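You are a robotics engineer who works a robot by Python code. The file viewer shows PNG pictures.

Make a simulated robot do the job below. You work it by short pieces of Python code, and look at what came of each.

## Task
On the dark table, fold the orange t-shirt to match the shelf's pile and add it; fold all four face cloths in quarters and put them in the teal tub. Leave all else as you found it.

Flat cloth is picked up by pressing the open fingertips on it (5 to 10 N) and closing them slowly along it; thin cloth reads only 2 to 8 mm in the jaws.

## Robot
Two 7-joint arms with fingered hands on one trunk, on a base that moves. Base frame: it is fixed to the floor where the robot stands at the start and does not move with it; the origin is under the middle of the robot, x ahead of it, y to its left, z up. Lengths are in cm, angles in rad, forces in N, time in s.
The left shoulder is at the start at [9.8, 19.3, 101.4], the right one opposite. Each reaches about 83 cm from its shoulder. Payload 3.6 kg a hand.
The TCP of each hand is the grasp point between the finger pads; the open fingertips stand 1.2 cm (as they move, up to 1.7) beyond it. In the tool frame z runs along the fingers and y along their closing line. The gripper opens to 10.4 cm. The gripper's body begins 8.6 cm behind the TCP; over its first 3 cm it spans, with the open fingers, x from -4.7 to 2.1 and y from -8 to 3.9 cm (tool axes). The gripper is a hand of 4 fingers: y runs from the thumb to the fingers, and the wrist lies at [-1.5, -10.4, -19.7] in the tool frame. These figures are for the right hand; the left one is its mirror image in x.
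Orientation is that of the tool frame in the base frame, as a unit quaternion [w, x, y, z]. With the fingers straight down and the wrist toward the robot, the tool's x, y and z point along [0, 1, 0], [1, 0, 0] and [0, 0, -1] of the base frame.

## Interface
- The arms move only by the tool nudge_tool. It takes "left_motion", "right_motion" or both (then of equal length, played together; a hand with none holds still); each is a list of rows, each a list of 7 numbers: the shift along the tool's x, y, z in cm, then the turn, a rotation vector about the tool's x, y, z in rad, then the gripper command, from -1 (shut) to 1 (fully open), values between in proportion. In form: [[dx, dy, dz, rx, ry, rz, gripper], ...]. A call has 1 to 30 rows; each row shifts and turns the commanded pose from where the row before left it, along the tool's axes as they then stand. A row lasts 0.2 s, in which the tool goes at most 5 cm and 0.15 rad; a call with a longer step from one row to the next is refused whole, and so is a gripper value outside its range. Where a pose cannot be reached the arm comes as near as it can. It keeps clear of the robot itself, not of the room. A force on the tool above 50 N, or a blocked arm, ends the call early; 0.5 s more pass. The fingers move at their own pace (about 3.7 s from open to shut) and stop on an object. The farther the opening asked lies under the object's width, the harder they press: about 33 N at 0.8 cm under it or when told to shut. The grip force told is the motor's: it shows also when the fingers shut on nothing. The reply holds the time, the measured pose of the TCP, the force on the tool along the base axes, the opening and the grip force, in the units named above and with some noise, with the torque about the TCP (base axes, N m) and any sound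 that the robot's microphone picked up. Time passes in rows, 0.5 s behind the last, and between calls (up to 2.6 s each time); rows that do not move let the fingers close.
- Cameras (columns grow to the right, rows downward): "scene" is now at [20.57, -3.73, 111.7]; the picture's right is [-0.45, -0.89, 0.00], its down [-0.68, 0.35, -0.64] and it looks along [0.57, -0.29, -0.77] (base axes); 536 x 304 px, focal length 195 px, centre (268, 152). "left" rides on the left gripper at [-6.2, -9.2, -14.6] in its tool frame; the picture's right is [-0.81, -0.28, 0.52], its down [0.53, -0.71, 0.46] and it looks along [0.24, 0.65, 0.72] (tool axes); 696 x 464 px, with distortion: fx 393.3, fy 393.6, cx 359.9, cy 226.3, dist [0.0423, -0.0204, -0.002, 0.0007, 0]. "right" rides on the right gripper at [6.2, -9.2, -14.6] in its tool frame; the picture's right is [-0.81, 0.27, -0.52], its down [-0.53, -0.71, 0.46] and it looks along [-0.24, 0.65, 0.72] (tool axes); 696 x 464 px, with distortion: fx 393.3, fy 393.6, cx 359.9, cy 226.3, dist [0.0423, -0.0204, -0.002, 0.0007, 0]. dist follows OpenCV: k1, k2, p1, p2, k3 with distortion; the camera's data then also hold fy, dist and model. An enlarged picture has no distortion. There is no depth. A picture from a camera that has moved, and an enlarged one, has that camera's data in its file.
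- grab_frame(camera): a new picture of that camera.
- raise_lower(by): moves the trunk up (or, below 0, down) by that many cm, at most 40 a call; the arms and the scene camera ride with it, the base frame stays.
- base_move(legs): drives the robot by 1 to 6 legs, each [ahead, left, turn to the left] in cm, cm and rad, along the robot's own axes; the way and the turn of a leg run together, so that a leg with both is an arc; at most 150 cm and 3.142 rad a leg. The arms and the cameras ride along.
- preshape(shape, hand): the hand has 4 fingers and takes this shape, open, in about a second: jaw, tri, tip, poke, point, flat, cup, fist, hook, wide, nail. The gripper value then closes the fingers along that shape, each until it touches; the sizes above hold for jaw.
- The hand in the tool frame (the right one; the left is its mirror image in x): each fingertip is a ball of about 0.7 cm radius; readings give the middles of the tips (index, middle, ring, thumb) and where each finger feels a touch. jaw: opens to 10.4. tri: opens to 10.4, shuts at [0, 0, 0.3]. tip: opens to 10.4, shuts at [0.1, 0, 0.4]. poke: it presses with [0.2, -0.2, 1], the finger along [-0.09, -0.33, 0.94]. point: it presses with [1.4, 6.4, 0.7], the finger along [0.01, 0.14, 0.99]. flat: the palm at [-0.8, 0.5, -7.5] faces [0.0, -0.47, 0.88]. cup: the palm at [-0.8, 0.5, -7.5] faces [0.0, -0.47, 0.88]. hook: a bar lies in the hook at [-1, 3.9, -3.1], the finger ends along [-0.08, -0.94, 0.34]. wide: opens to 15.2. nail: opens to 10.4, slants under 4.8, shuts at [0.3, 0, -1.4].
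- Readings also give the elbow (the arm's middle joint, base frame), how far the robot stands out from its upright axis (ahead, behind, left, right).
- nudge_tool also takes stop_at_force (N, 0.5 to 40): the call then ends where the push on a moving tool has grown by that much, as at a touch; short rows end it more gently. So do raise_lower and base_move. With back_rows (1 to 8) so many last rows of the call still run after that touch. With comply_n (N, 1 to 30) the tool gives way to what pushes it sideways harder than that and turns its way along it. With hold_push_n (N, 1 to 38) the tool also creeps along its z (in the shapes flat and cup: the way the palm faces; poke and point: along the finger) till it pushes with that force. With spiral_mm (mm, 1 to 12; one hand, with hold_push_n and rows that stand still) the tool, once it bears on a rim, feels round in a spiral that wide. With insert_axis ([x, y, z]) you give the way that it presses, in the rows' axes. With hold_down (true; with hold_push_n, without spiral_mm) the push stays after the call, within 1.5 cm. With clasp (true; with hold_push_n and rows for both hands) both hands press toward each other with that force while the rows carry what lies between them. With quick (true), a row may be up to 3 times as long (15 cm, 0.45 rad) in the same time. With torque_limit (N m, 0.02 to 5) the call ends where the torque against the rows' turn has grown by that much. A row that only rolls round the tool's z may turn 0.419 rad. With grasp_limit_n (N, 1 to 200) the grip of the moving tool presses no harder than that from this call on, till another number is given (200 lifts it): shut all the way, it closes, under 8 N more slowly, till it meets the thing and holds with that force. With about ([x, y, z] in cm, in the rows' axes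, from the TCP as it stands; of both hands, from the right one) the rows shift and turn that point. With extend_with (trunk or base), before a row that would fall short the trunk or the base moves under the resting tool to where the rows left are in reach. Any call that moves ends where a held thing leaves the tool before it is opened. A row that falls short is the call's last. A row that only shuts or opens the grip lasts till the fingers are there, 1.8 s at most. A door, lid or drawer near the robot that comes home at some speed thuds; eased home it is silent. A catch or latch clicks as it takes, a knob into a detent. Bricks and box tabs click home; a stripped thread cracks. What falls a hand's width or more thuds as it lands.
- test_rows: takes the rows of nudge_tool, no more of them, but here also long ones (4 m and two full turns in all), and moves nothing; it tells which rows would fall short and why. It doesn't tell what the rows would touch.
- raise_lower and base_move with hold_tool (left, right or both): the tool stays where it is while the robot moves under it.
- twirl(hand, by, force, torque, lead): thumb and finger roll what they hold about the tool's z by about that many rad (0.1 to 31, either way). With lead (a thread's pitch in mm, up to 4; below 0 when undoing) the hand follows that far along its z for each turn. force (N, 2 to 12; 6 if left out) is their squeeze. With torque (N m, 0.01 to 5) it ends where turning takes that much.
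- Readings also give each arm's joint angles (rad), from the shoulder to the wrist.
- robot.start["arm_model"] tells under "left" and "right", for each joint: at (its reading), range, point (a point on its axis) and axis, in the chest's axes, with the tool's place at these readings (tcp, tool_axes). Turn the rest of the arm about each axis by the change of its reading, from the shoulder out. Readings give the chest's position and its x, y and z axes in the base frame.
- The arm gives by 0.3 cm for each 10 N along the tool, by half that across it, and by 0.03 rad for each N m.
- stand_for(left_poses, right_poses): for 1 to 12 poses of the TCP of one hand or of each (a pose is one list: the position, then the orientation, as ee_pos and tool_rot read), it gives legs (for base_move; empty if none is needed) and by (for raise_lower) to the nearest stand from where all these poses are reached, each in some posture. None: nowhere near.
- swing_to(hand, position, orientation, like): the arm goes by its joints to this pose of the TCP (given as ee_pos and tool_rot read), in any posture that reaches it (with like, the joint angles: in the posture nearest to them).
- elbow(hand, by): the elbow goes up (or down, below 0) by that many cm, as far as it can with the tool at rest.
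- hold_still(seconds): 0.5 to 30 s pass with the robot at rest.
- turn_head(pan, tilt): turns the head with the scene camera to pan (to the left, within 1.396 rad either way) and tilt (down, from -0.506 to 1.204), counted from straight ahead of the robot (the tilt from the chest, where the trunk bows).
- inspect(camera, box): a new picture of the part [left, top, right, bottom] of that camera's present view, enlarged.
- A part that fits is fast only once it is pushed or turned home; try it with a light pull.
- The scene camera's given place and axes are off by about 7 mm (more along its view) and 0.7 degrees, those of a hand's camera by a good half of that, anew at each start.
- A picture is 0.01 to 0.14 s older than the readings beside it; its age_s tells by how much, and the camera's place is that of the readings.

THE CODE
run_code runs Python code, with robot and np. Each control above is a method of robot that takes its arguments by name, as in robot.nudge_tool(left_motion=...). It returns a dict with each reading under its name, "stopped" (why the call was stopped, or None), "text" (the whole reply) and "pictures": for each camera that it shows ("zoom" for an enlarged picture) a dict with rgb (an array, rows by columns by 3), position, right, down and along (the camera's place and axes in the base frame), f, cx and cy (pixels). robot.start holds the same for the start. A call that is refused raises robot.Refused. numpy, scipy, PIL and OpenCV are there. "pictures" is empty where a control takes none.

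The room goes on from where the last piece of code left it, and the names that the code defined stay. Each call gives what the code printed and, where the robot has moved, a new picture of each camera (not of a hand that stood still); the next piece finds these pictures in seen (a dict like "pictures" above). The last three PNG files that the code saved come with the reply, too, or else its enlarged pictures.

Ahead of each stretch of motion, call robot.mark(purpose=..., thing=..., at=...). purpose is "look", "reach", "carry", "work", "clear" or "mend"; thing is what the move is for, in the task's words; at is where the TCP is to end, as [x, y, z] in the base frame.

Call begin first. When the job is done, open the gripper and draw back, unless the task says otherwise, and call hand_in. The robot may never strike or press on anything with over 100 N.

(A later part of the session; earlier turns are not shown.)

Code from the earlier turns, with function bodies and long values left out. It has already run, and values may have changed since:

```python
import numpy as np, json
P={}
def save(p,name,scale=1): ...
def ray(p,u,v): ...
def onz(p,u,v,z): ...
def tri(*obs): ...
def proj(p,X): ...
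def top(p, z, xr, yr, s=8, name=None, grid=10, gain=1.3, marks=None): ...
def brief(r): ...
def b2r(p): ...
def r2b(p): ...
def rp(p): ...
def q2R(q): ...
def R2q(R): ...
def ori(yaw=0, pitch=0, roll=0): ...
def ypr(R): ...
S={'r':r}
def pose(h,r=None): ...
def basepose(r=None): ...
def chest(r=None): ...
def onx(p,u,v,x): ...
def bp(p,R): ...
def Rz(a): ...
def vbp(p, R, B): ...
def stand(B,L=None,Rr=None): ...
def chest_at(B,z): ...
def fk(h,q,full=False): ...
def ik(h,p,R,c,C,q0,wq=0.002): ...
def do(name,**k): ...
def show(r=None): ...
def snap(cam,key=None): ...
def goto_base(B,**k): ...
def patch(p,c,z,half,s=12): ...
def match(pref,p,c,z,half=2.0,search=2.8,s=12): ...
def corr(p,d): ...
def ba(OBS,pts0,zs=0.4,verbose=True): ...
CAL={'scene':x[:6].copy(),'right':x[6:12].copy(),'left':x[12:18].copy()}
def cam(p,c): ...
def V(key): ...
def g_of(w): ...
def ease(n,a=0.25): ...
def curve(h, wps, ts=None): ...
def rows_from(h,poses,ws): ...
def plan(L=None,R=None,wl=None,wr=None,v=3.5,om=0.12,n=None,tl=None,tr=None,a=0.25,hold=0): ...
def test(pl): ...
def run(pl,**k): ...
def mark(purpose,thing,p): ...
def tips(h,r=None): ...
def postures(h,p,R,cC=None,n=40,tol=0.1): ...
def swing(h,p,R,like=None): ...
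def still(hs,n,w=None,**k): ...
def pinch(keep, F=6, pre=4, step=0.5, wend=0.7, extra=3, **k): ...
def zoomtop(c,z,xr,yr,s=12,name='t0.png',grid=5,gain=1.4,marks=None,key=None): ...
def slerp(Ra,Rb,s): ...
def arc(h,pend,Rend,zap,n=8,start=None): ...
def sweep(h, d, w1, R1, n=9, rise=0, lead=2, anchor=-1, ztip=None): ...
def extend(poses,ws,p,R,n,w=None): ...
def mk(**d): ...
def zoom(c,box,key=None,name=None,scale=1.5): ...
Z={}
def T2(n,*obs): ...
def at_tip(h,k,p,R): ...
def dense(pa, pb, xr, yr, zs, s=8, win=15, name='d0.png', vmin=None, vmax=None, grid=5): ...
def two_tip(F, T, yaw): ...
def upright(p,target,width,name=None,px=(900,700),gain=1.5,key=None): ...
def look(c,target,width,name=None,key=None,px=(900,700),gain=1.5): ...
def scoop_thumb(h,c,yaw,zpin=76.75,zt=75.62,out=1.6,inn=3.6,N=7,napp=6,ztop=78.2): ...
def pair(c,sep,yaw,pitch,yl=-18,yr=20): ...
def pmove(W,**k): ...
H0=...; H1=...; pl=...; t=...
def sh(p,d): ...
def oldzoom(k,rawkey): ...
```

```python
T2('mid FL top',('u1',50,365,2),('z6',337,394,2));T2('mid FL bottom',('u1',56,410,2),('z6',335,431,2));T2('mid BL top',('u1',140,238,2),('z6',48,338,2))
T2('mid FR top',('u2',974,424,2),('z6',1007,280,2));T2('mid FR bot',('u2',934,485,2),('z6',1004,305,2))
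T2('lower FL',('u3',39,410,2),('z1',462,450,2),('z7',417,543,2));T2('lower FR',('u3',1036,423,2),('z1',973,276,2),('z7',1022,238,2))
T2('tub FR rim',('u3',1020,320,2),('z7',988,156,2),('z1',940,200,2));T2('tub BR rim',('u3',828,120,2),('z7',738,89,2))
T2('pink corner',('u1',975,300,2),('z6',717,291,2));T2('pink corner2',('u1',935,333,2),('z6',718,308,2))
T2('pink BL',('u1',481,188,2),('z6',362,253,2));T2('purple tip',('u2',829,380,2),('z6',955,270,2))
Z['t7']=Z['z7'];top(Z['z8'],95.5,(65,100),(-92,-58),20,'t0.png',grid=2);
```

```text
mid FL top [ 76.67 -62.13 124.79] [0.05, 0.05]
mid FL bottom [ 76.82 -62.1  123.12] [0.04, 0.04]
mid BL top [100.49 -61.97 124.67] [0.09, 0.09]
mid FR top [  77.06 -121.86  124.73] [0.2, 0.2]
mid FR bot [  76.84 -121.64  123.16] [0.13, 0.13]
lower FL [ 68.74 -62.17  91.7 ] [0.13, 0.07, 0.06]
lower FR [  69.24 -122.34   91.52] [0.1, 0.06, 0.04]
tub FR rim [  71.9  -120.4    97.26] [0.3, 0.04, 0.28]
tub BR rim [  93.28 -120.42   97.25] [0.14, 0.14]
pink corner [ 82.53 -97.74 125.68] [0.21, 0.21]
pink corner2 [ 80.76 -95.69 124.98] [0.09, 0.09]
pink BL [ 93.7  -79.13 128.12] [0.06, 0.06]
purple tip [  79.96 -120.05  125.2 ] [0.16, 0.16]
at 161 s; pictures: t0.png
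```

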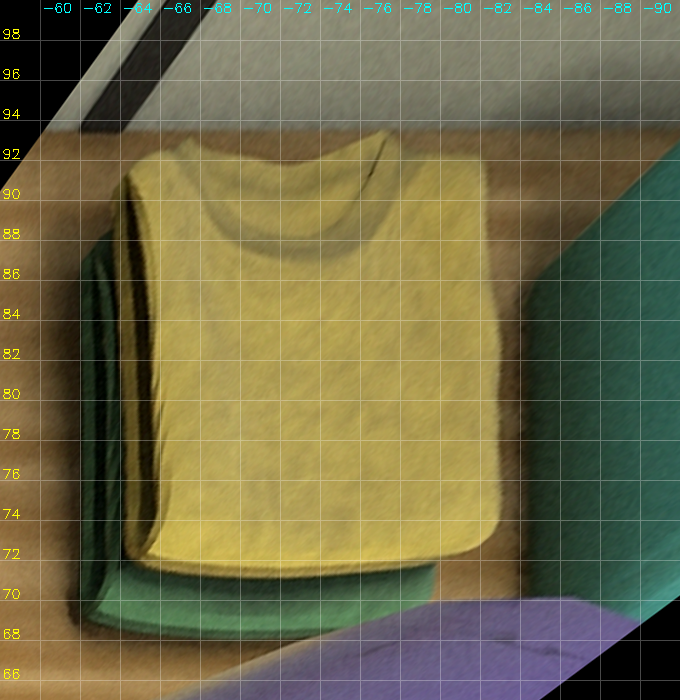

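```python
Wi=[pair([76,-74,116.2],13.6,0,90),pair([92.6,-74,116],13.6,0,90)]
Wd=[pair([91.3,-74,114.6],13.6,0,89),pair([88.3,-74,112],13.6,0,83),pair([85,-74,109.1],13.6,0,75),pair([81,-74,105.4],13.6,0,65),pair([77.5,-74,101.9],13.6,0,55),pair([74.7,-74,98.4],13.6,0,45)]
t=test(pmove(Wi+Wd,v=3))
if 'short' not in t:
    mark('carry','orange t-shirt',[74.7,-80.8,98.4])
    run(pmove(Wi,v=1.7,a=0.35));show()
    zoom('scene',[215,85,345,210],'a','z1.png',2)
```

```text
test(29 rows): every row is in reach
left fingertips at the last pose, as now bent (base frame): [[44.3, -91.7, 98.9], [45.2, -90.2, 98.8], [45.9, -88.4, 98.7], [43.7, -90.4, 98.3]]
right fingertips at the last pose, as now bent (base frame): [[39.9, -102.1, 98.9], [39.7, -104.2, 98.8], [38.9, -105.7, 98.7], [38.5, -102.7, 98.0]]
L [ 92.56 -67.14 115.93] ypr [-42.7  89.8  25.2] F [-0.  -1.5 -0.4] w 0.44 g 21.9 q [ 1.15 -0.04 -0.21  0.91 -0.08  0.53  0.26]
R [ 92.59 -80.76 115.98] ypr [-69.   89.9  88.9] F [-1.4 -3.6  2.6] w 0.23 g 21.5 q [ 1.12 -0.02 -0.04  0.96 -0.42  0.56  0.55]
t 165.7 base [ 16.947 -72.699   0.016] chest [ 19.8 -72.6 125.1] out [78.0, 26.0, 26.0, 26.0]
  >> left joints allow a turn about the tool's z of: [5.061, -0.873]
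  >> right joints allow a turn about the tool's z of: [0.698, -4.887]
at 167 s; pictures: scene, right, left, z1.png
```

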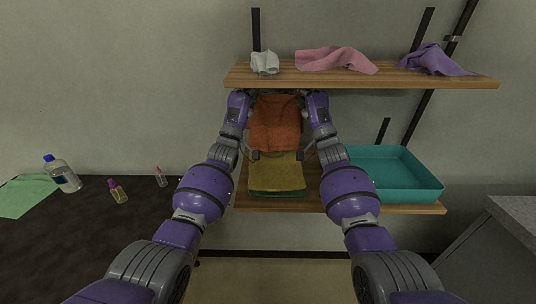

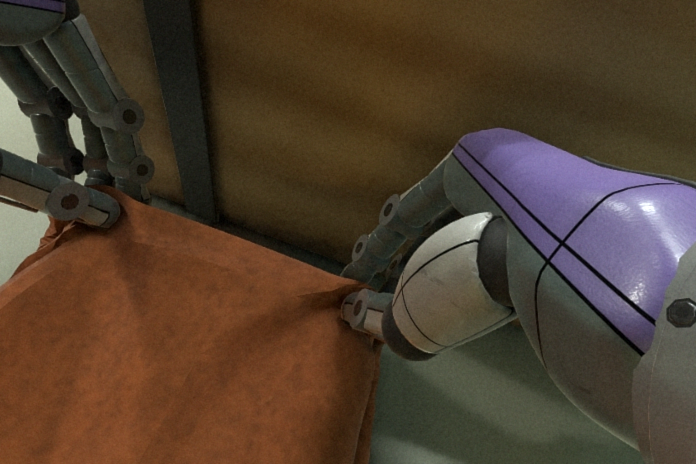

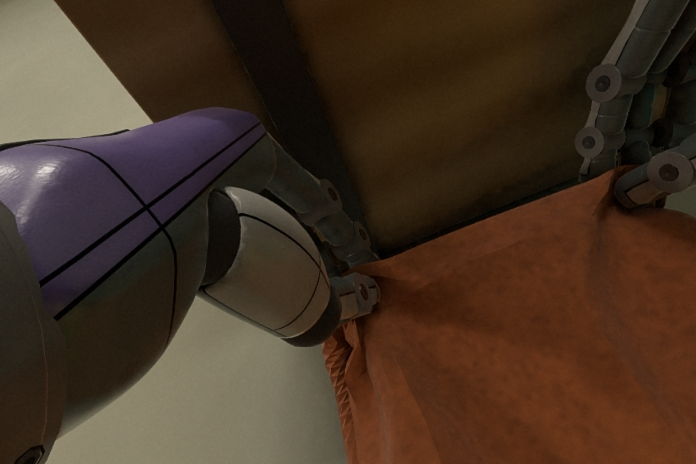

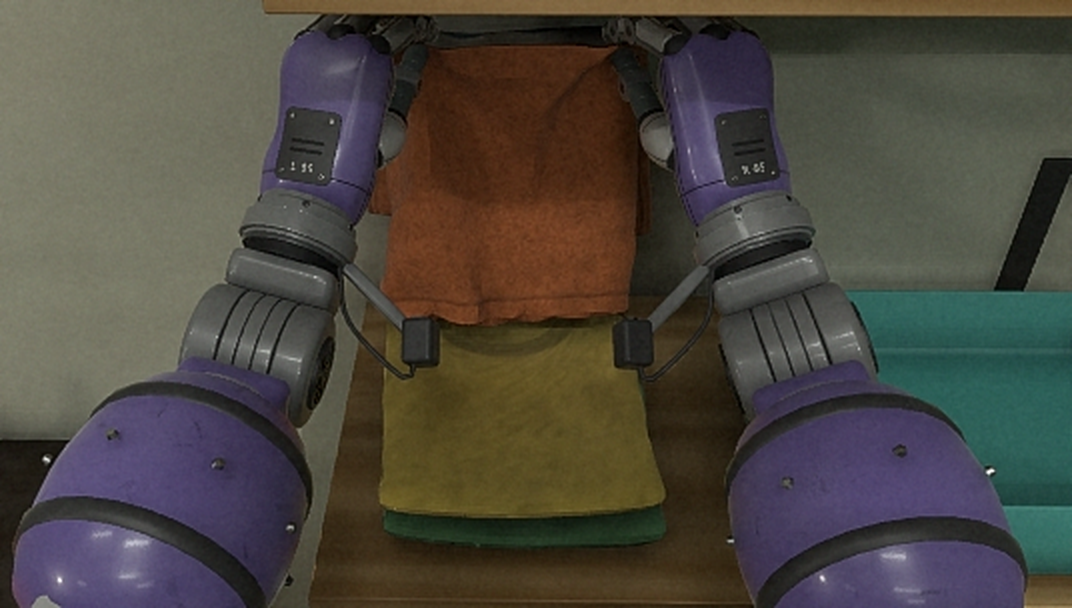

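```python
for u_,v_ in ((381,500),(665,495),(520,517)): print(onz(Z['a'],u_/2,v_/2,95.5))
run(pmove(Wd,v=1.6,om=0.06,a=0.15));show()
zoom('scene',[215,120,345,220],'a','z1.png',2)
top(Z['a'],97.5,(65,100),(-92,-58),20,'t0.png',grid=2);
```

```text
[ 73.067 -66.115  95.5  ]
[ 73.83  -83.079  95.5  ]
[ 71.887 -74.372  95.5  ]
L [ 74.75 -67.12  98.48] ypr [-17.9  45.3  -0.2] F [ 0.6 -2.   0.4] w 0.42 g 22.0 q [ 0.57  0.24 -0.41  1.92  0.01 -0.6   0.3 ]
R [ 74.71 -80.86  98.45] ypr [20.1 45.2  0.1] F [-0.3 -0.7  1.7] w 0.18 g 22.2 q [ 0.7   0.6  -0.63  1.95 -0.14 -0.56  0.82]
t 170.7 base [ 16.947 -72.699   0.016] chest [ 19.8 -72.6 125.1] out [61.0, 26.0, 32.0, 43.0]
  >> left joints allow a turn about the tool's z of: [1.047, -0.524]
  >> right joints allow a turn about the tool's z of: [1.571, -5.236]
at 172 s; pictures: scene, right, left, z1.png, t0.png
```

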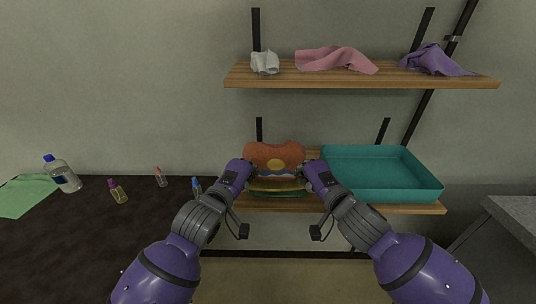

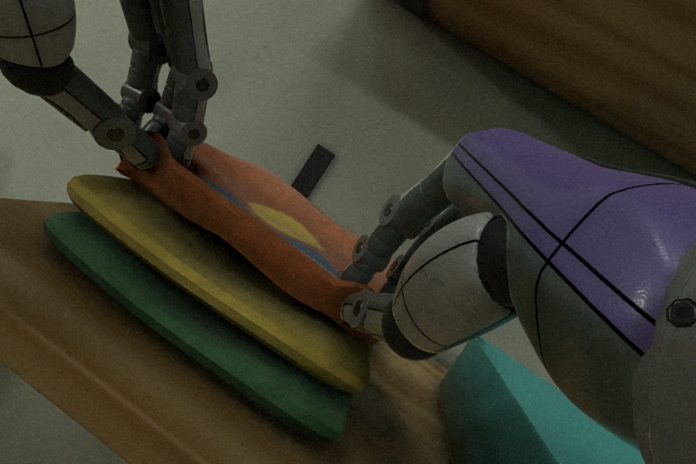

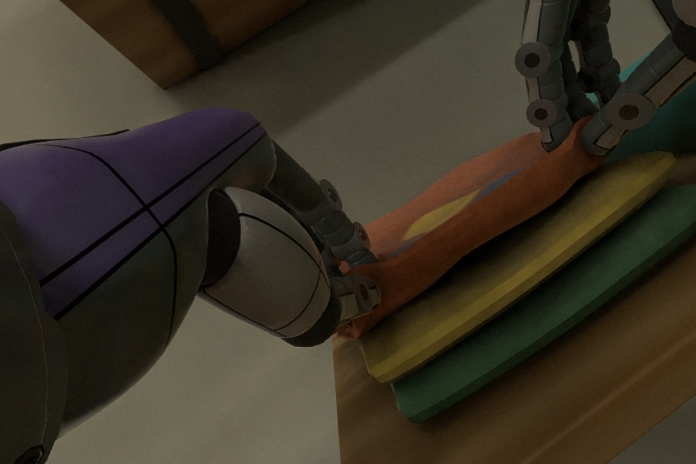

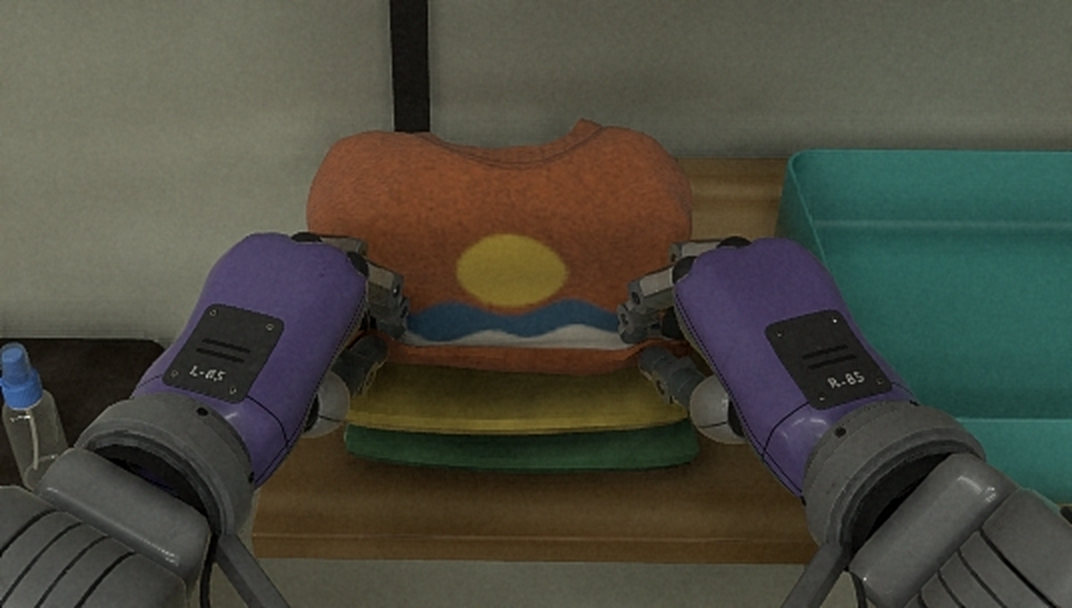

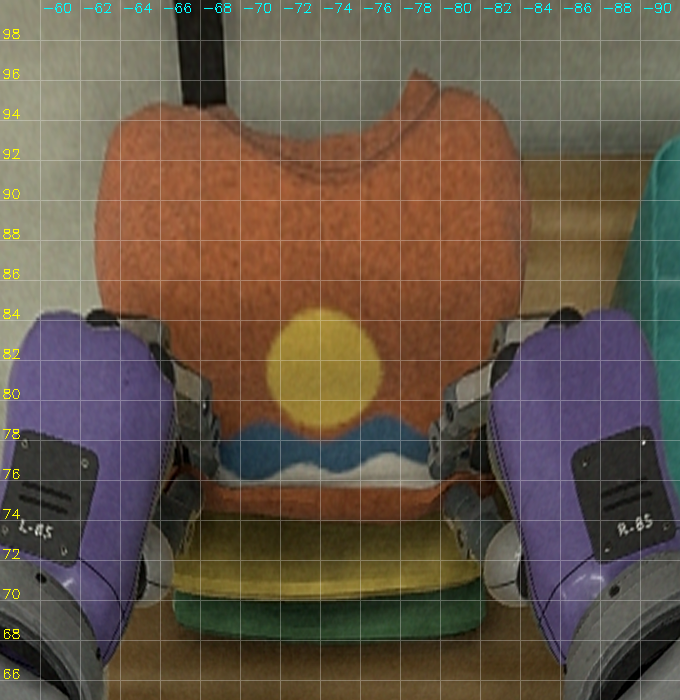

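```python
run(pmove([pair([73.5,-74.3,97.4],13.5,0,42)],n=4))
mark('clear','orange t-shirt',[62,-85,106])
dl=np.array([np.cos(np.radians(-18)),np.sin(np.radians(-18)),0]);dr=np.array([np.cos(np.radians(20)),np.sin(np.radians(20)),0])
L=sweep('left',-dl*4+[0,0,0.1],4.6,ori(-18,48),n=11,lead=5,anchor=-1);Rr=sweep('right',-dr*4+[0,0,0.1],4.6,ori(20,48),n=11,lead=5,anchor=-1)
L=extend(*L,[64,-60,106],ori(-22,30),7);Rr=extend(*Rr,[64,-89,106],ori(22,30),7)
pl=mk(left=L,right=Rr);t=test(pl)
if 'short' not in t:
    run(pl);show()
    zoom('scene',[225,125,335,215],'a','z1.png',2)
    look('left',[82,-74,97],32,'z2.png','c');look('right',[82,-74,97],32,'z3.png','d')
```

```text
test(18 rows): every row is in reach
left fingertips at the last pose, as now bent (base frame): [[37.1, -81.1, 106.0], [38.3, -79.7, 106.0], [39.0, -78.0, 106.0], [36.5, -79.7, 105.8]]
right fingertips at the last pose, as now bent (base frame): [[27.0, -105.8, 106.0], [26.7, -107.8, 106.0], [25.9, -109.3, 106.0], [25.4, -106.3, 105.5]]
L [ 64.06 -60.   105.88] ypr [-22.   29.5  -0.4] F [0.1 0.  0. ] w 4.65 g 0.2 q [ 0.61  0.6  -0.25  2.42  0.48 -1.23  0.36]
R [ 63.97 -88.95 105.9 ] ypr [21.7 29.7 -0.1] F [-0.3 -1.5  0.8] w 4.55 g 0.1 q [ 0.73  1.17 -0.51  2.43  0.46 -0.88  0.85]
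t 177.4 base [ 16.947 -72.699   0.016] chest [ 19.8 -72.6 125.1] out [52.0, 26.0, 43.0, 55.0]
  >> left joints allow a turn about the tool's z of: [4.189, -1.571]
  >> right joints allow a turn about the tool's z of: [1.745, -4.014]
at 177 s; pictures: scene, right, left, z1.png, z2.png, z3.png
```

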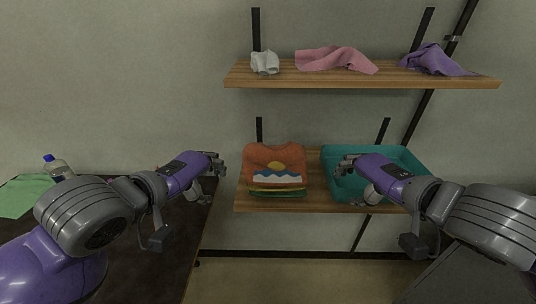

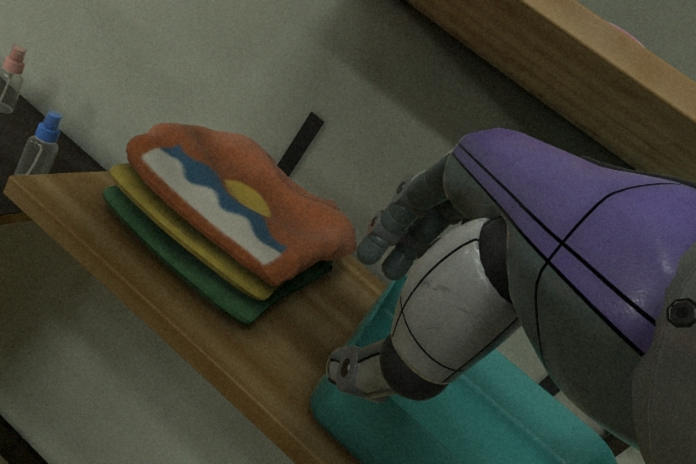

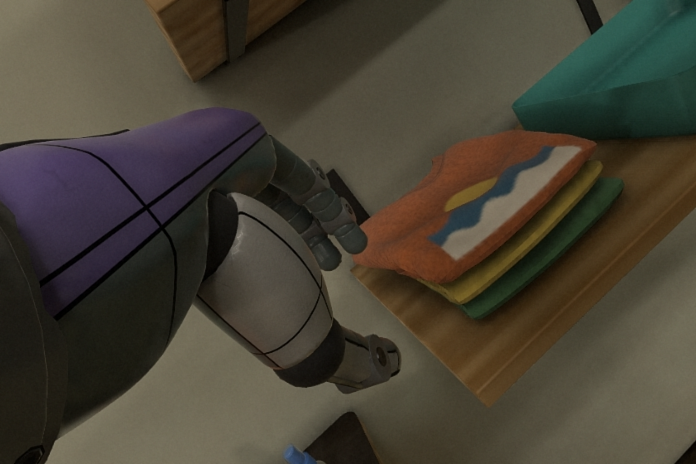

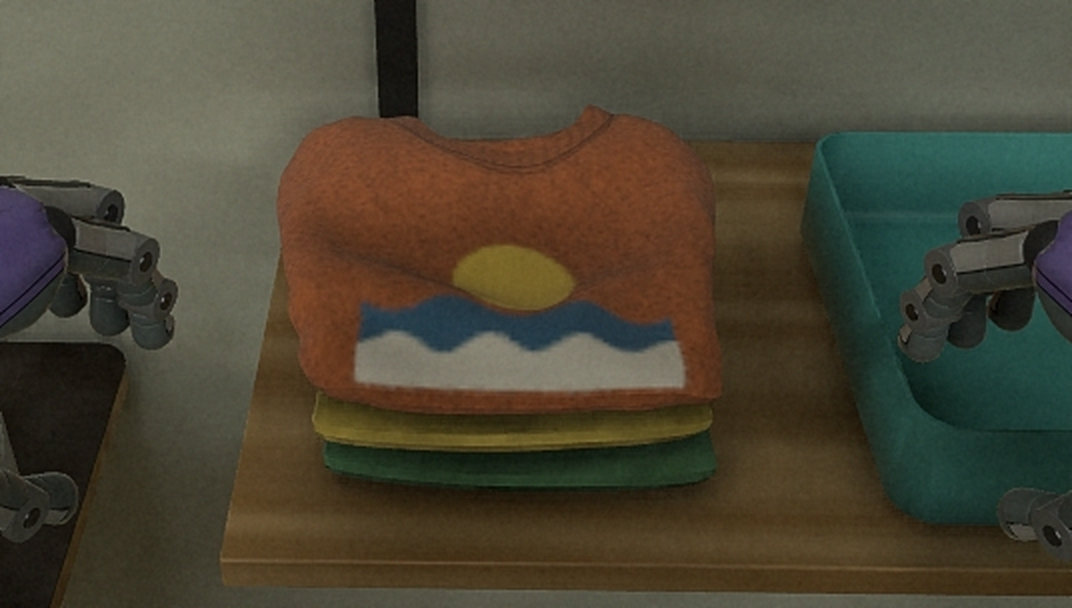

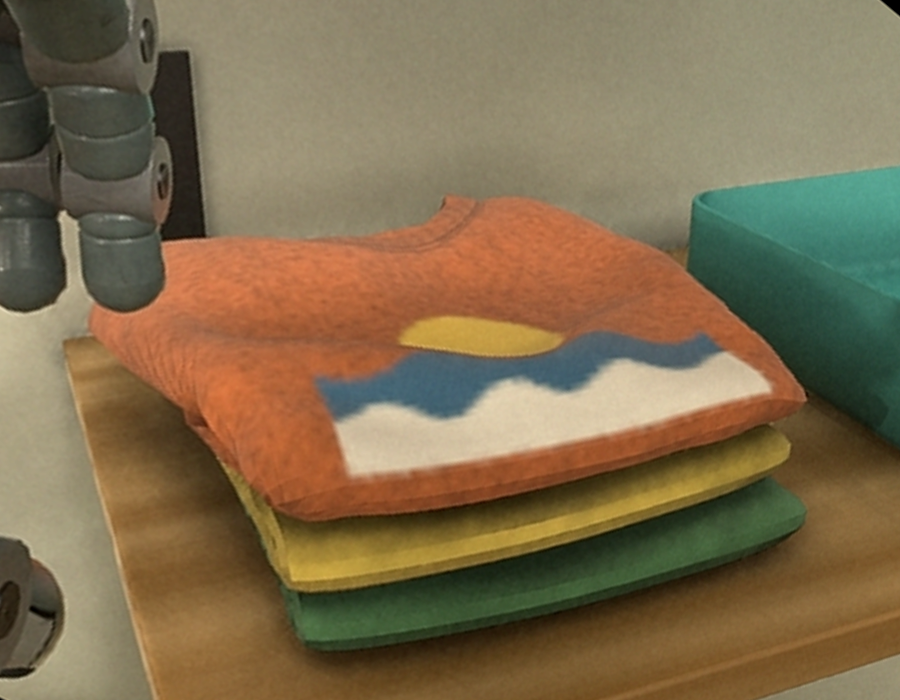

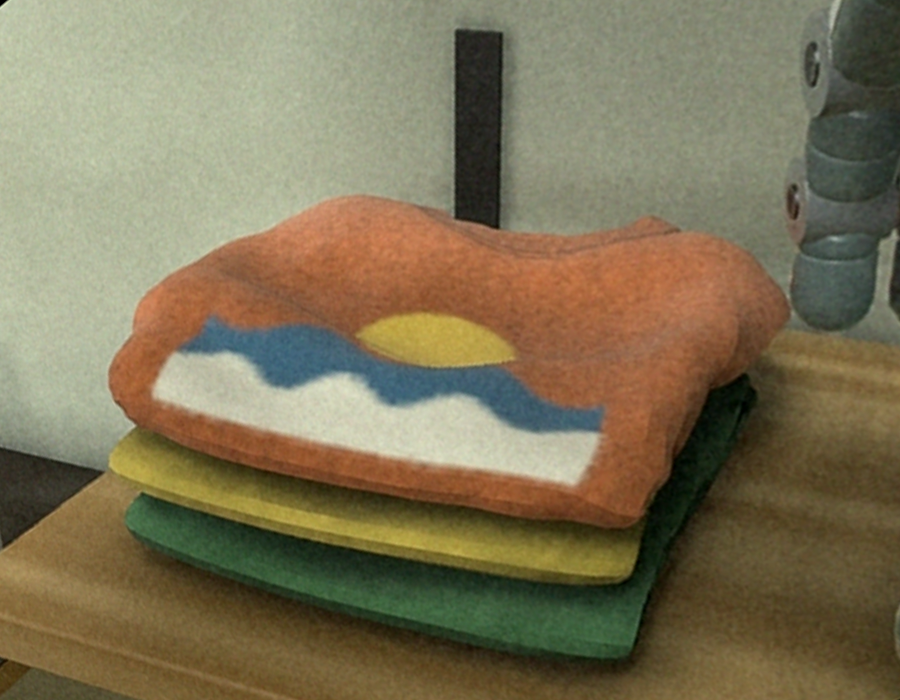

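```python
T2('neck R',('a',593,106,2),('c',447,196,1),('d',652,215,1))
T2('neck front',('a',520,170,2),('c',385,250,1),('d',540,257,1))
T2('sun top',('a',510,244,2),('c',470,317,1),('d',435,314,1))
T2('print BL',('a',354,383,2),('c',349,477,1),('d',154,395,1))
T2('print BR',('a',685,385,2),('c',771,392,1),('d',582,486,1))
T2('print TL',('a',362,303,2),('c',313,376,1),('d',208,315,1))
T2('print TR',('a',673,319,2),('c',703,333,1),('d',605,408,1))
T2('corner FR',('a',721,392,2),('c',806,400,1),('d',637,520,1))
T2('left bulge',('a',279,205,2),('c',90,325,1))
T2('right bulge',('a',714,190,2),('d',789,312,1))
H,Q=dense(Z['c'],Z['d'],(70,96),(-86,-62),np.arange(95,104,0.1),s=10,win=25)
H2,Q2=dense(Z['a'],Z['d'],(70,96),(-86,-62),np.arange(95,104,0.1),s=10,win=25)
for HH,QQ in ((H,Q),(H2,Q2)):
    for i in range(10,260,20):
        print('%5.1f'%(96-i/10),' '.join(('%4.1f'%(HH[i,j]-95.6) if QQ[i,j]>0.4 else '   .') for j in range(10,240,20)))
    print()
top(Z['a'],98.5,(66,98),(-90,-58),20,'t0.png',grid=2,gain=1.6);
```

```text
neck R [ 93.06 -78.54  99.15] [0.27, 0.18, 0.16]
neck front [ 89.59 -74.65  97.9 ] [0.57, 0.48, 0.2]
sun top [ 80.77 -74.14  98.95] [0.33, 0.22, 0.18]
print BL [ 73.36 -67.61  97.89] [0.15, 0.09, 0.09]
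print BR [ 73.49 -81.43  97.81] [0.09, 0.08, 0.03]
print TL [ 76.62 -67.67  99.41] [0.15, 0.15, 0.02]
print TR [ 76.83 -81.14  98.52] [0.18, 0.13, 0.08]
corner FR [ 73.67 -83.01  97.12] [0.11, 0.08, 0.12]
left bulge [ 85.59 -62.55  98.15] [0.45, 0.45]
right bulge [ 87.3  -84.74  98.  ] [0.22, 0.22]
 95.0    .    .    .    .    .    .    .    .    .    .    .    .
 93.0  2.2    .    .    .    .    .    .    .    .    .    .    .
 91.0  2.3    .    .    .    .    .    .    .    .    .    .  4.4
 89.0  2.4    .    .    .    .    .    .  3.5  3.6    .    .    .
 87.0    .    .    .  4.0    .    .  3.3  3.3    .    .    .    .
 85.0    .    .    .    .  3.7    .    .    .    .    .    .    .
 83.0    .    .    .    .  2.5  2.5  2.4  2.2  2.3    .    .    .
 81.0  2.7    .    . -0.0  0.5  0.5  0.6  2.3 -0.2    .    .    .
 79.0    .    .    .    .  0.4  0.4  0.5  0.5 -0.1    .  2.7  4.5
 77.0    .    .  3.1  3.1  3.0  0.5 -0.1  0.5  3.0  2.6  2.5  2.5
 75.0    .    .  3.2  3.1  2.8 -0.6 -0.6  1.1  1.1  2.6    .    .
 73.0    .    .    . -0.4  2.8  2.8  2.9  0.6  2.0 -0.6    .    .
 71.0    .    .  1.3 -0.2  0.9  3.8  1.1  1.1 -0.6    .    .    .

 95.0    .    .    .    .    .    .    .    .    .    .    .    .
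 93.0    .    .    .    .    .    .    .    .  3.6  3.5    .    .
 91.0    .    .    .    .    .    .    .    .  3.7    .    .    .
 89.0  2.5    .    .    .    .    .    .  3.7  3.7    .    .    .
 87.0    .    .    .  4.1    .    .  3.5  3.5    .    .    .    .
 85.0    .    .    .    .  3.8    .    .    .    .    .    .    .
 83.0  3.1    .    .    .    .  2.7  2.6  2.4  2.4    .    .    .
 81.0  3.3  3.3    .    .  2.7  2.7  2.6  2.7    .    .  2.1    .
 79.0  3.3    .    .    .  2.7  2.8  3.1  3.0    .    .  2.1    .
 77.0    .    .    .  3.2  3.0  3.2  3.2  3.1  2.9  2.8    .    .
 75.0    .    .  3.3  3.2  2.8  3.0  3.0  3.2  2.8  2.8  2.7    .
 73.0    .    .  0.4  2.3  2.2  2.1  2.2  2.3  2.4  2.6 -0.3    .
 71.0    .    .  0.8 -0.6 -0.6 -0.4 -0.4 -0.3 -0.6 -0.6    .    .
at 177 s; pictures: t0.png
```

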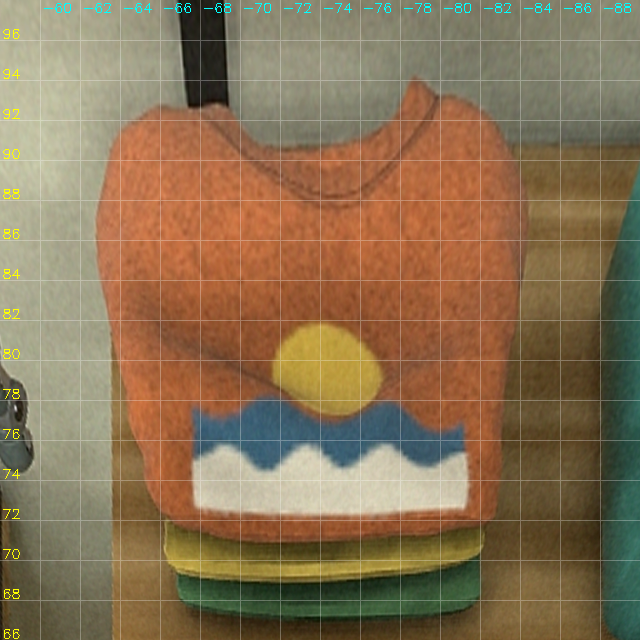

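```python
print('tub left rim',onz(Z['a'],815/2,165/2,97.3),onz(Z['a'],900/2,390/2,97.3))
RL=ori(-8,48);RR=ori(8,48)
wl=[([80,-59.5,103.5],RL),([89.3,-60.4,101],RL),([89.8,-60.8,98.1],RL)]
wr=[([80,-87,104],RR),([89.3,-86.4,101.5],RR),([89.8,-85.9,98.2],RR)]
pl=plan(L=wl+[([89.8,-65,98],RL)],R=wr+[([89.8,-82.9,98],RR)],wl=1.3,wr=1.3,v=3);t=test(pl)
if 'short' not in t:
    mark('work','orange t-shirt',[89.8,-82.9,98])
    r=run(plan(L=wl,R=wr,wl=1.3,wr=1.3,v=3,tl=[.5,.85,1],tr=[.5,.85,1]));show()
    zoom('scene',[215,120,345,210],'a','z1.png',2)
    if not r['stopped']:
        run(plan(L=[([89.8,-65,97.9],RL)],R=[([89.8,-82.9,97.9],RR)],n=7),stop_at_force=10);show()
        zoom('scene',[215,120,345,210],'a','z2.png',2)
```

```text
tub left rim [ 90.33  -90.351  97.3  ] [ 73.808 -90.631  97.3  ]
test(17 rows): every row is in reach
left fingertips at the last pose, as now bent (base frame): [[60.5, -95.7, 100.0], [61.3, -94.2, 100.0], [62.0, -92.6, 100.3], [57.2, -93.1, 95.5]]
right fingertips at the last pose, as now bent (base frame): [[54.4, -110.6, 99.9], [53.9, -112.3, 99.9], [53.3, -113.9, 100.3], [50.2, -110.2, 95.5]]
L [ 89.81 -60.79  98.11] ypr [-8.3 48.1  0.2] F [ 0.3 -0.1  0.2] w 1.22 g 0.1 q [ 0.93  0.13 -0.31  1.28 -0.06 -0.33  0.33]
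R [ 89.77 -85.83  98.12] ypr [ 8.6 47.7 -0.3] F [-1.1 -2.4  1.8] w 1.35 g 0.0 q [ 0.99  0.35 -0.56  1.32 -0.27 -0.37  0.85]
t 180.8 base [ 16.947 -72.699   0.016] chest [ 19.8 -72.6 125.1] out [76.0, 26.0, 29.0, 36.0]
  >> left joints allow a turn about the tool's z of: [2.094, -0.349]
  >> right joints allow a turn about the tool's z of: [2.967, -2.443]
L [ 89.81 -64.86  97.95] ypr [-8.6 48.1  0.6] F [0.5 3.3 0.6] w 1.35 g 0.1 q [ 0.93  0.   -0.27  1.25 -0.18 -0.33  0.32]
R [ 89.82 -83.04  97.95] ypr [ 8. 48. -0.] F [-1.  -4.9  2.6] w 1.35 g 0.0 q [ 0.98  0.26 -0.53  1.3  -0.35 -0.39  0.84]
t 183.2 base [ 16.947 -72.699   0.016] chest [ 19.8 -72.6 125.1] out [76.0, 26.0, 26.0, 33.0]
  >> left_touch: [-, -, -, [-0.01, -1.71, 1.2]]
  >> left joints allow a turn about the tool's z of: [2.094, -0.349]
  >> right joints allow a turn about the tool's z of: [2.618, -2.443]
at 183 s; pictures: scene, right, left, z1.png, z2.png
```

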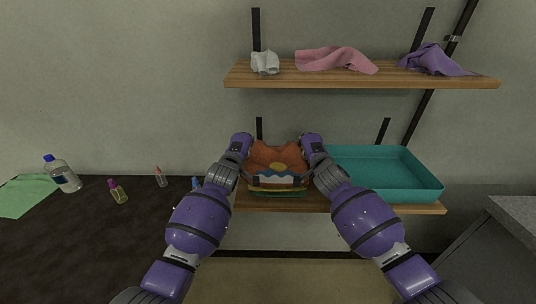

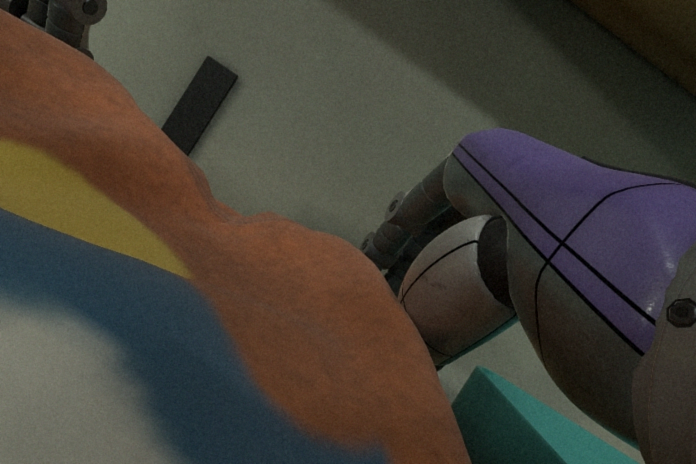

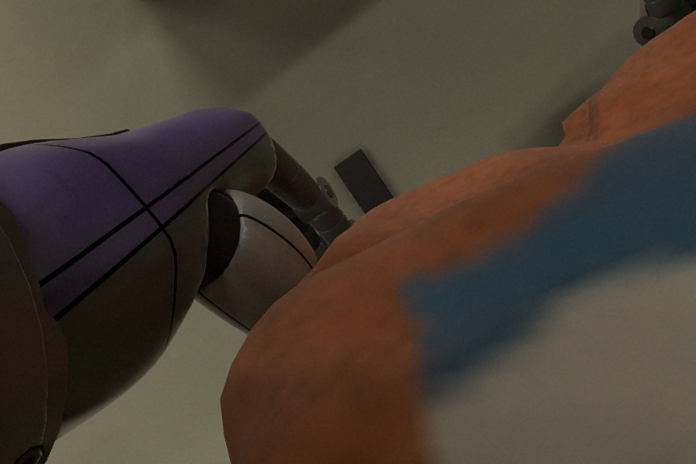

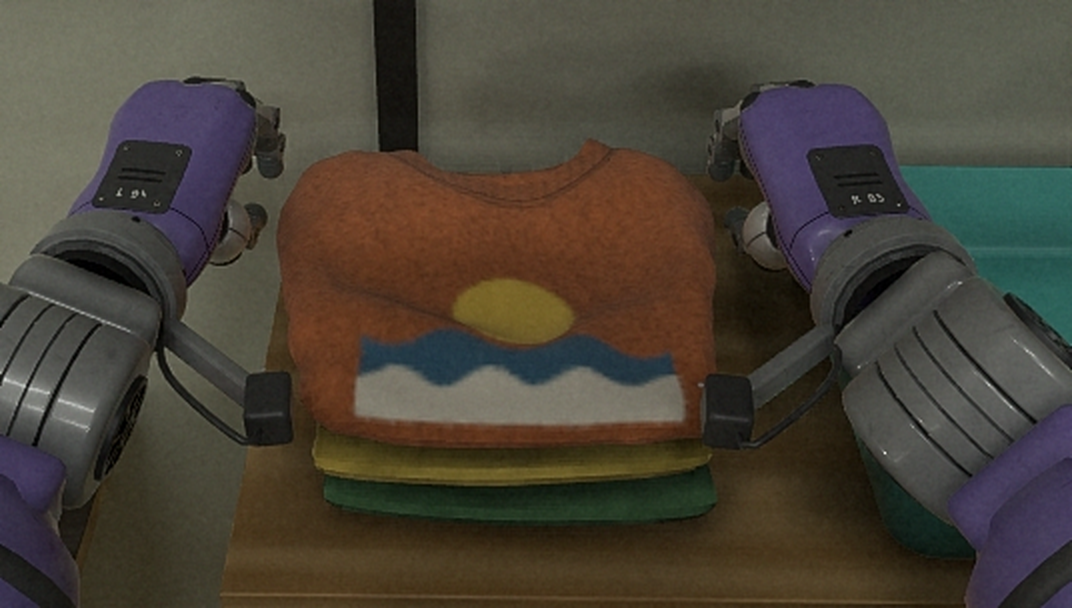

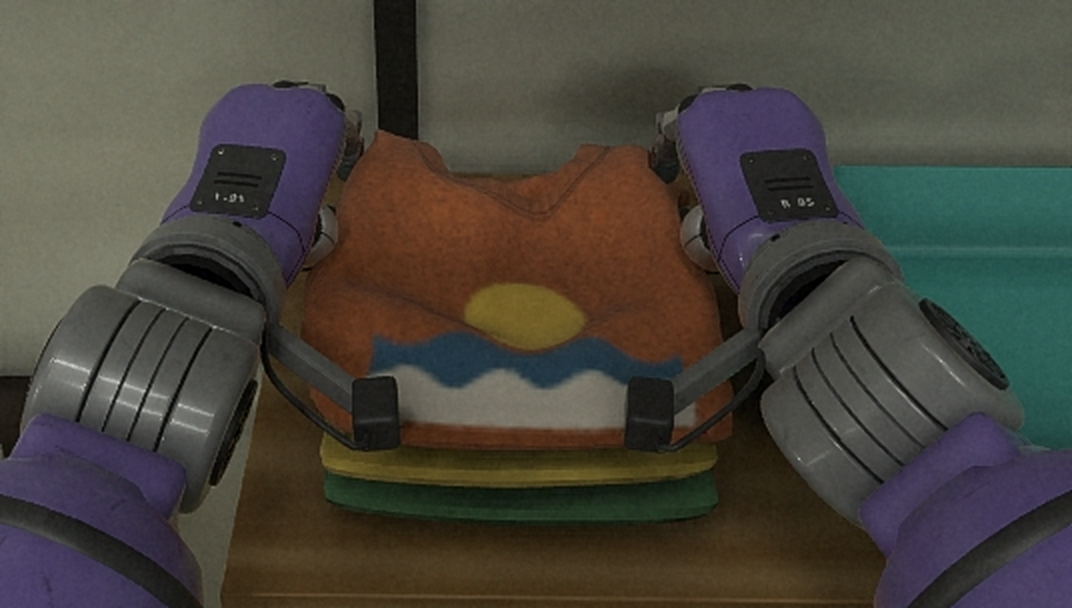

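```python
wl=[([89.6,-62.3,99],RL),([86,-60.5,103.5],RL),([70,-58,108],ori(-20,38))]
wr=[([89.6,-85.3,99.2],RR),([86,-86.7,104],RR),([70,-90,108],ori(20,38))]
pl=plan(L=wl,R=wr,v=3,tl=[.15,.38,1],tr=[.15,.38,1]);t=test(pl)
if 'short' not in t:
    mark('clear','orange t-shirt',[70,-90,108])
    run(pl);show()
    zoom('scene',[225,125,335,215],'a','z1.png',2)
    look('right',[82,-74,97],32,'z3.png','d');look('left',[82,-74,97],32,None,'c')
    top(Z['a'],98.5,(66,98),(-90,-58),20,'t0.png',grid=2,gain=1.6)
```

```text
test(13 rows): every row is in reach
left fingertips at the last pose, as now bent (base frame): [[43.5, -81.6, 108.5], [44.7, -80.3, 108.5], [45.7, -78.9, 108.8], [42.4, -79.5, 107.0]]
right fingertips at the last pose, as now bent (base frame): [[32.3, -109.1, 108.5], [32.3, -110.8, 108.5], [32.0, -112.5, 108.8], [30.1, -109.7, 106.8]]
L [ 69.99 -58.15 108.04] ypr [-19.7  37.9  -0.4] F [ 0.2 -0.2  0. ] w 1.27 g 0.0 q [ 0.68  0.61 -0.25  2.26  0.46 -1.    0.35]
R [ 69.98 -89.82 107.93] ypr [19.6 38.2  0.3] F [-0.1 -1.9  1.5] w 1.2 g 0.1 q [ 0.81  1.08 -0.55  2.26  0.35 -0.74  0.86]
t 186.5 base [ 16.947 -72.699   0.016] chest [ 19.8 -72.6 125.1] out [57.0, 26.0, 44.0, 54.0]
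  >> left joints allow a turn about the tool's z of: [4.712, -1.92]
  >> right joints allow a turn about the tool's z of: [2.094, -0.524]
at 186 s; pictures: scene, right, left, z1.png, z3.png, t0.png
```

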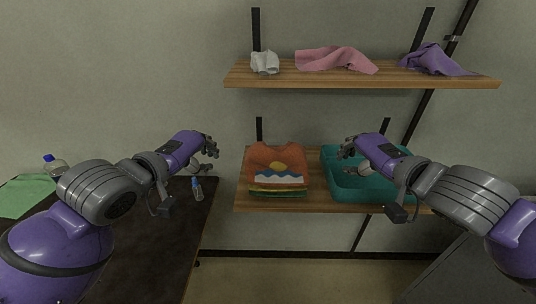

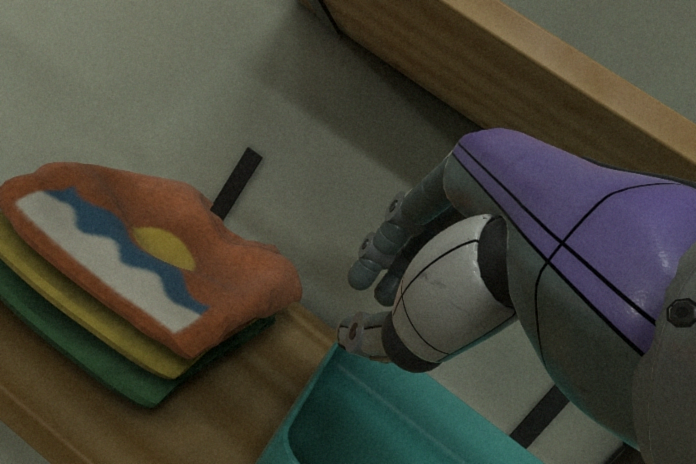

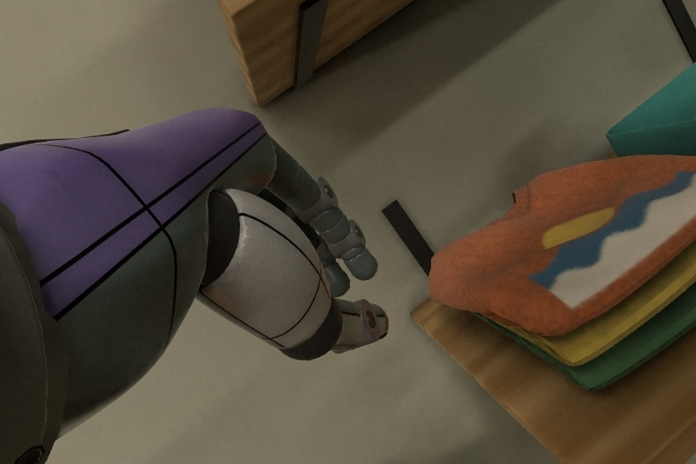

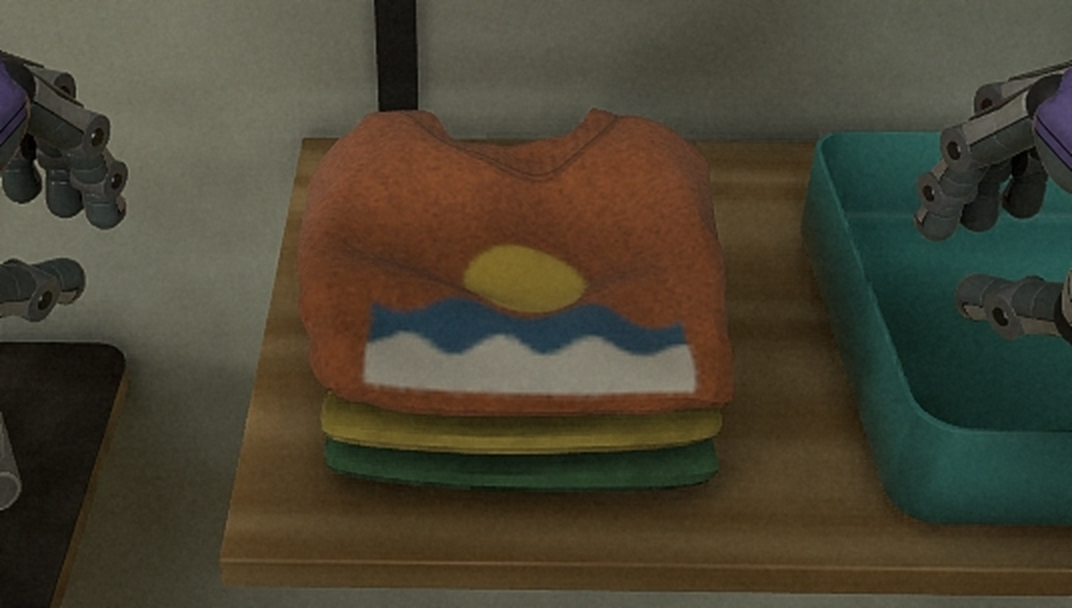

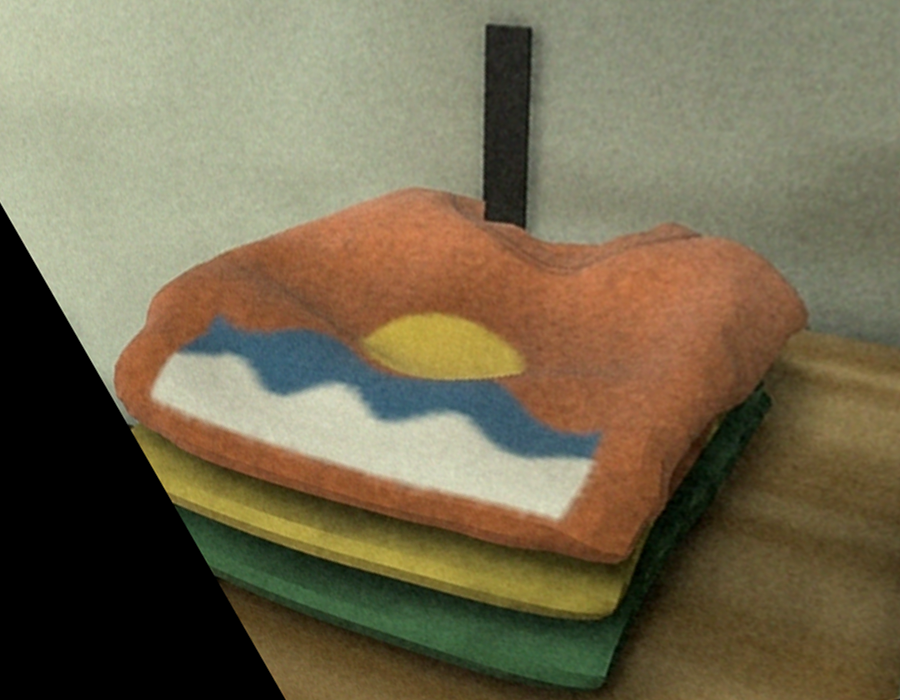

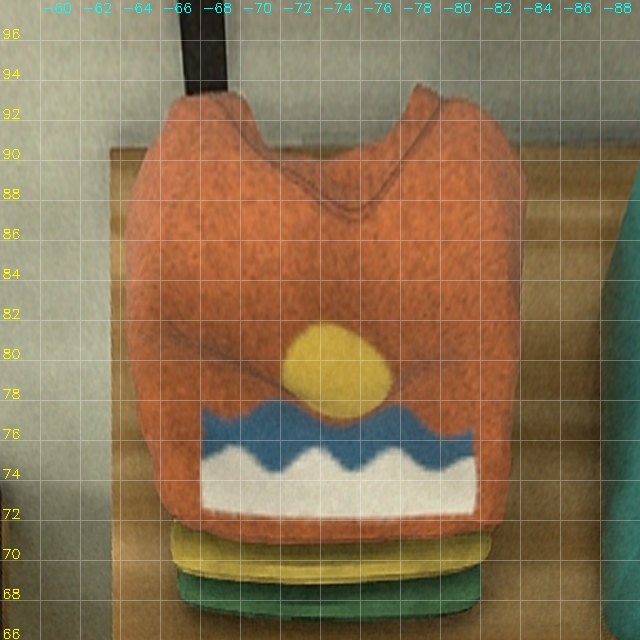

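```python
print(S['r']['trunk travel left (down, up)'])
mark('reach','face cloths',[81,-95,127])
do('raise_lower',by=6)
wl=[([68,-60,124],ori(-18,35)),([70,-62,136],ori(-15,22))]
wr=[([68,-93,124],ori(18,35)),([70,-97,136],ori(15,22))]
pl=plan(L=wl,R=wr,wl=4.5,wr=4.0,v=4);t=test(pl)
if 'short' not in t:
    run(pl);show()
    zoom('scene',[225,50,395,130],'a','z1.png',2)
    look('left',[87,-70,127],26,'z2.png','c');look('right',[87,-89,127],32,'z3.png','d')
```

```text
[-47.1, 6.5]
test(8 rows): every row is in reach
left fingertips at the last pose, as now bent (base frame): [[42.2, -85.0, 136.4], [43.3, -83.7, 136.4], [44.2, -82.3, 136.8], [40.4, -83.0, 135.4]]
right fingertips at the last pose, as now bent (base frame): [[29.8, -115.8, 136.4], [29.6, -117.5, 136.4], [29.2, -119.1, 136.8], [27.0, -115.9, 135.4]]
L [ 69.95 -61.93 136.27] ypr [-14.8  22.2  -0.3] F [ 0.  -0.1 -0.1] w 4.47 g 0.0 q [ 1.46  0.36 -0.45  1.82  0.68 -1.78  0.45]
R [ 69.9  -96.91 136.27] ypr [15.  22.3 -0. ] F [-0.5 -0.9  1. ] w 3.82 g 0.1 q [ 1.46  0.85 -0.49  1.78  1.08 -1.53  0.35]
t 189.9 base [ 16.947 -72.699   0.016] chest [ 15.6 -72.7 131.1] out [58.0, 26.0, 36.0, 50.0]
  >> left joints allow a turn about the tool's z of: [2.094, -2.443]
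  >> right joints allow a turn about the tool's z of: [2.793, -1.745]
at 190 s; pictures: scene, right, left, z1.png, z2.png, z3.png
```

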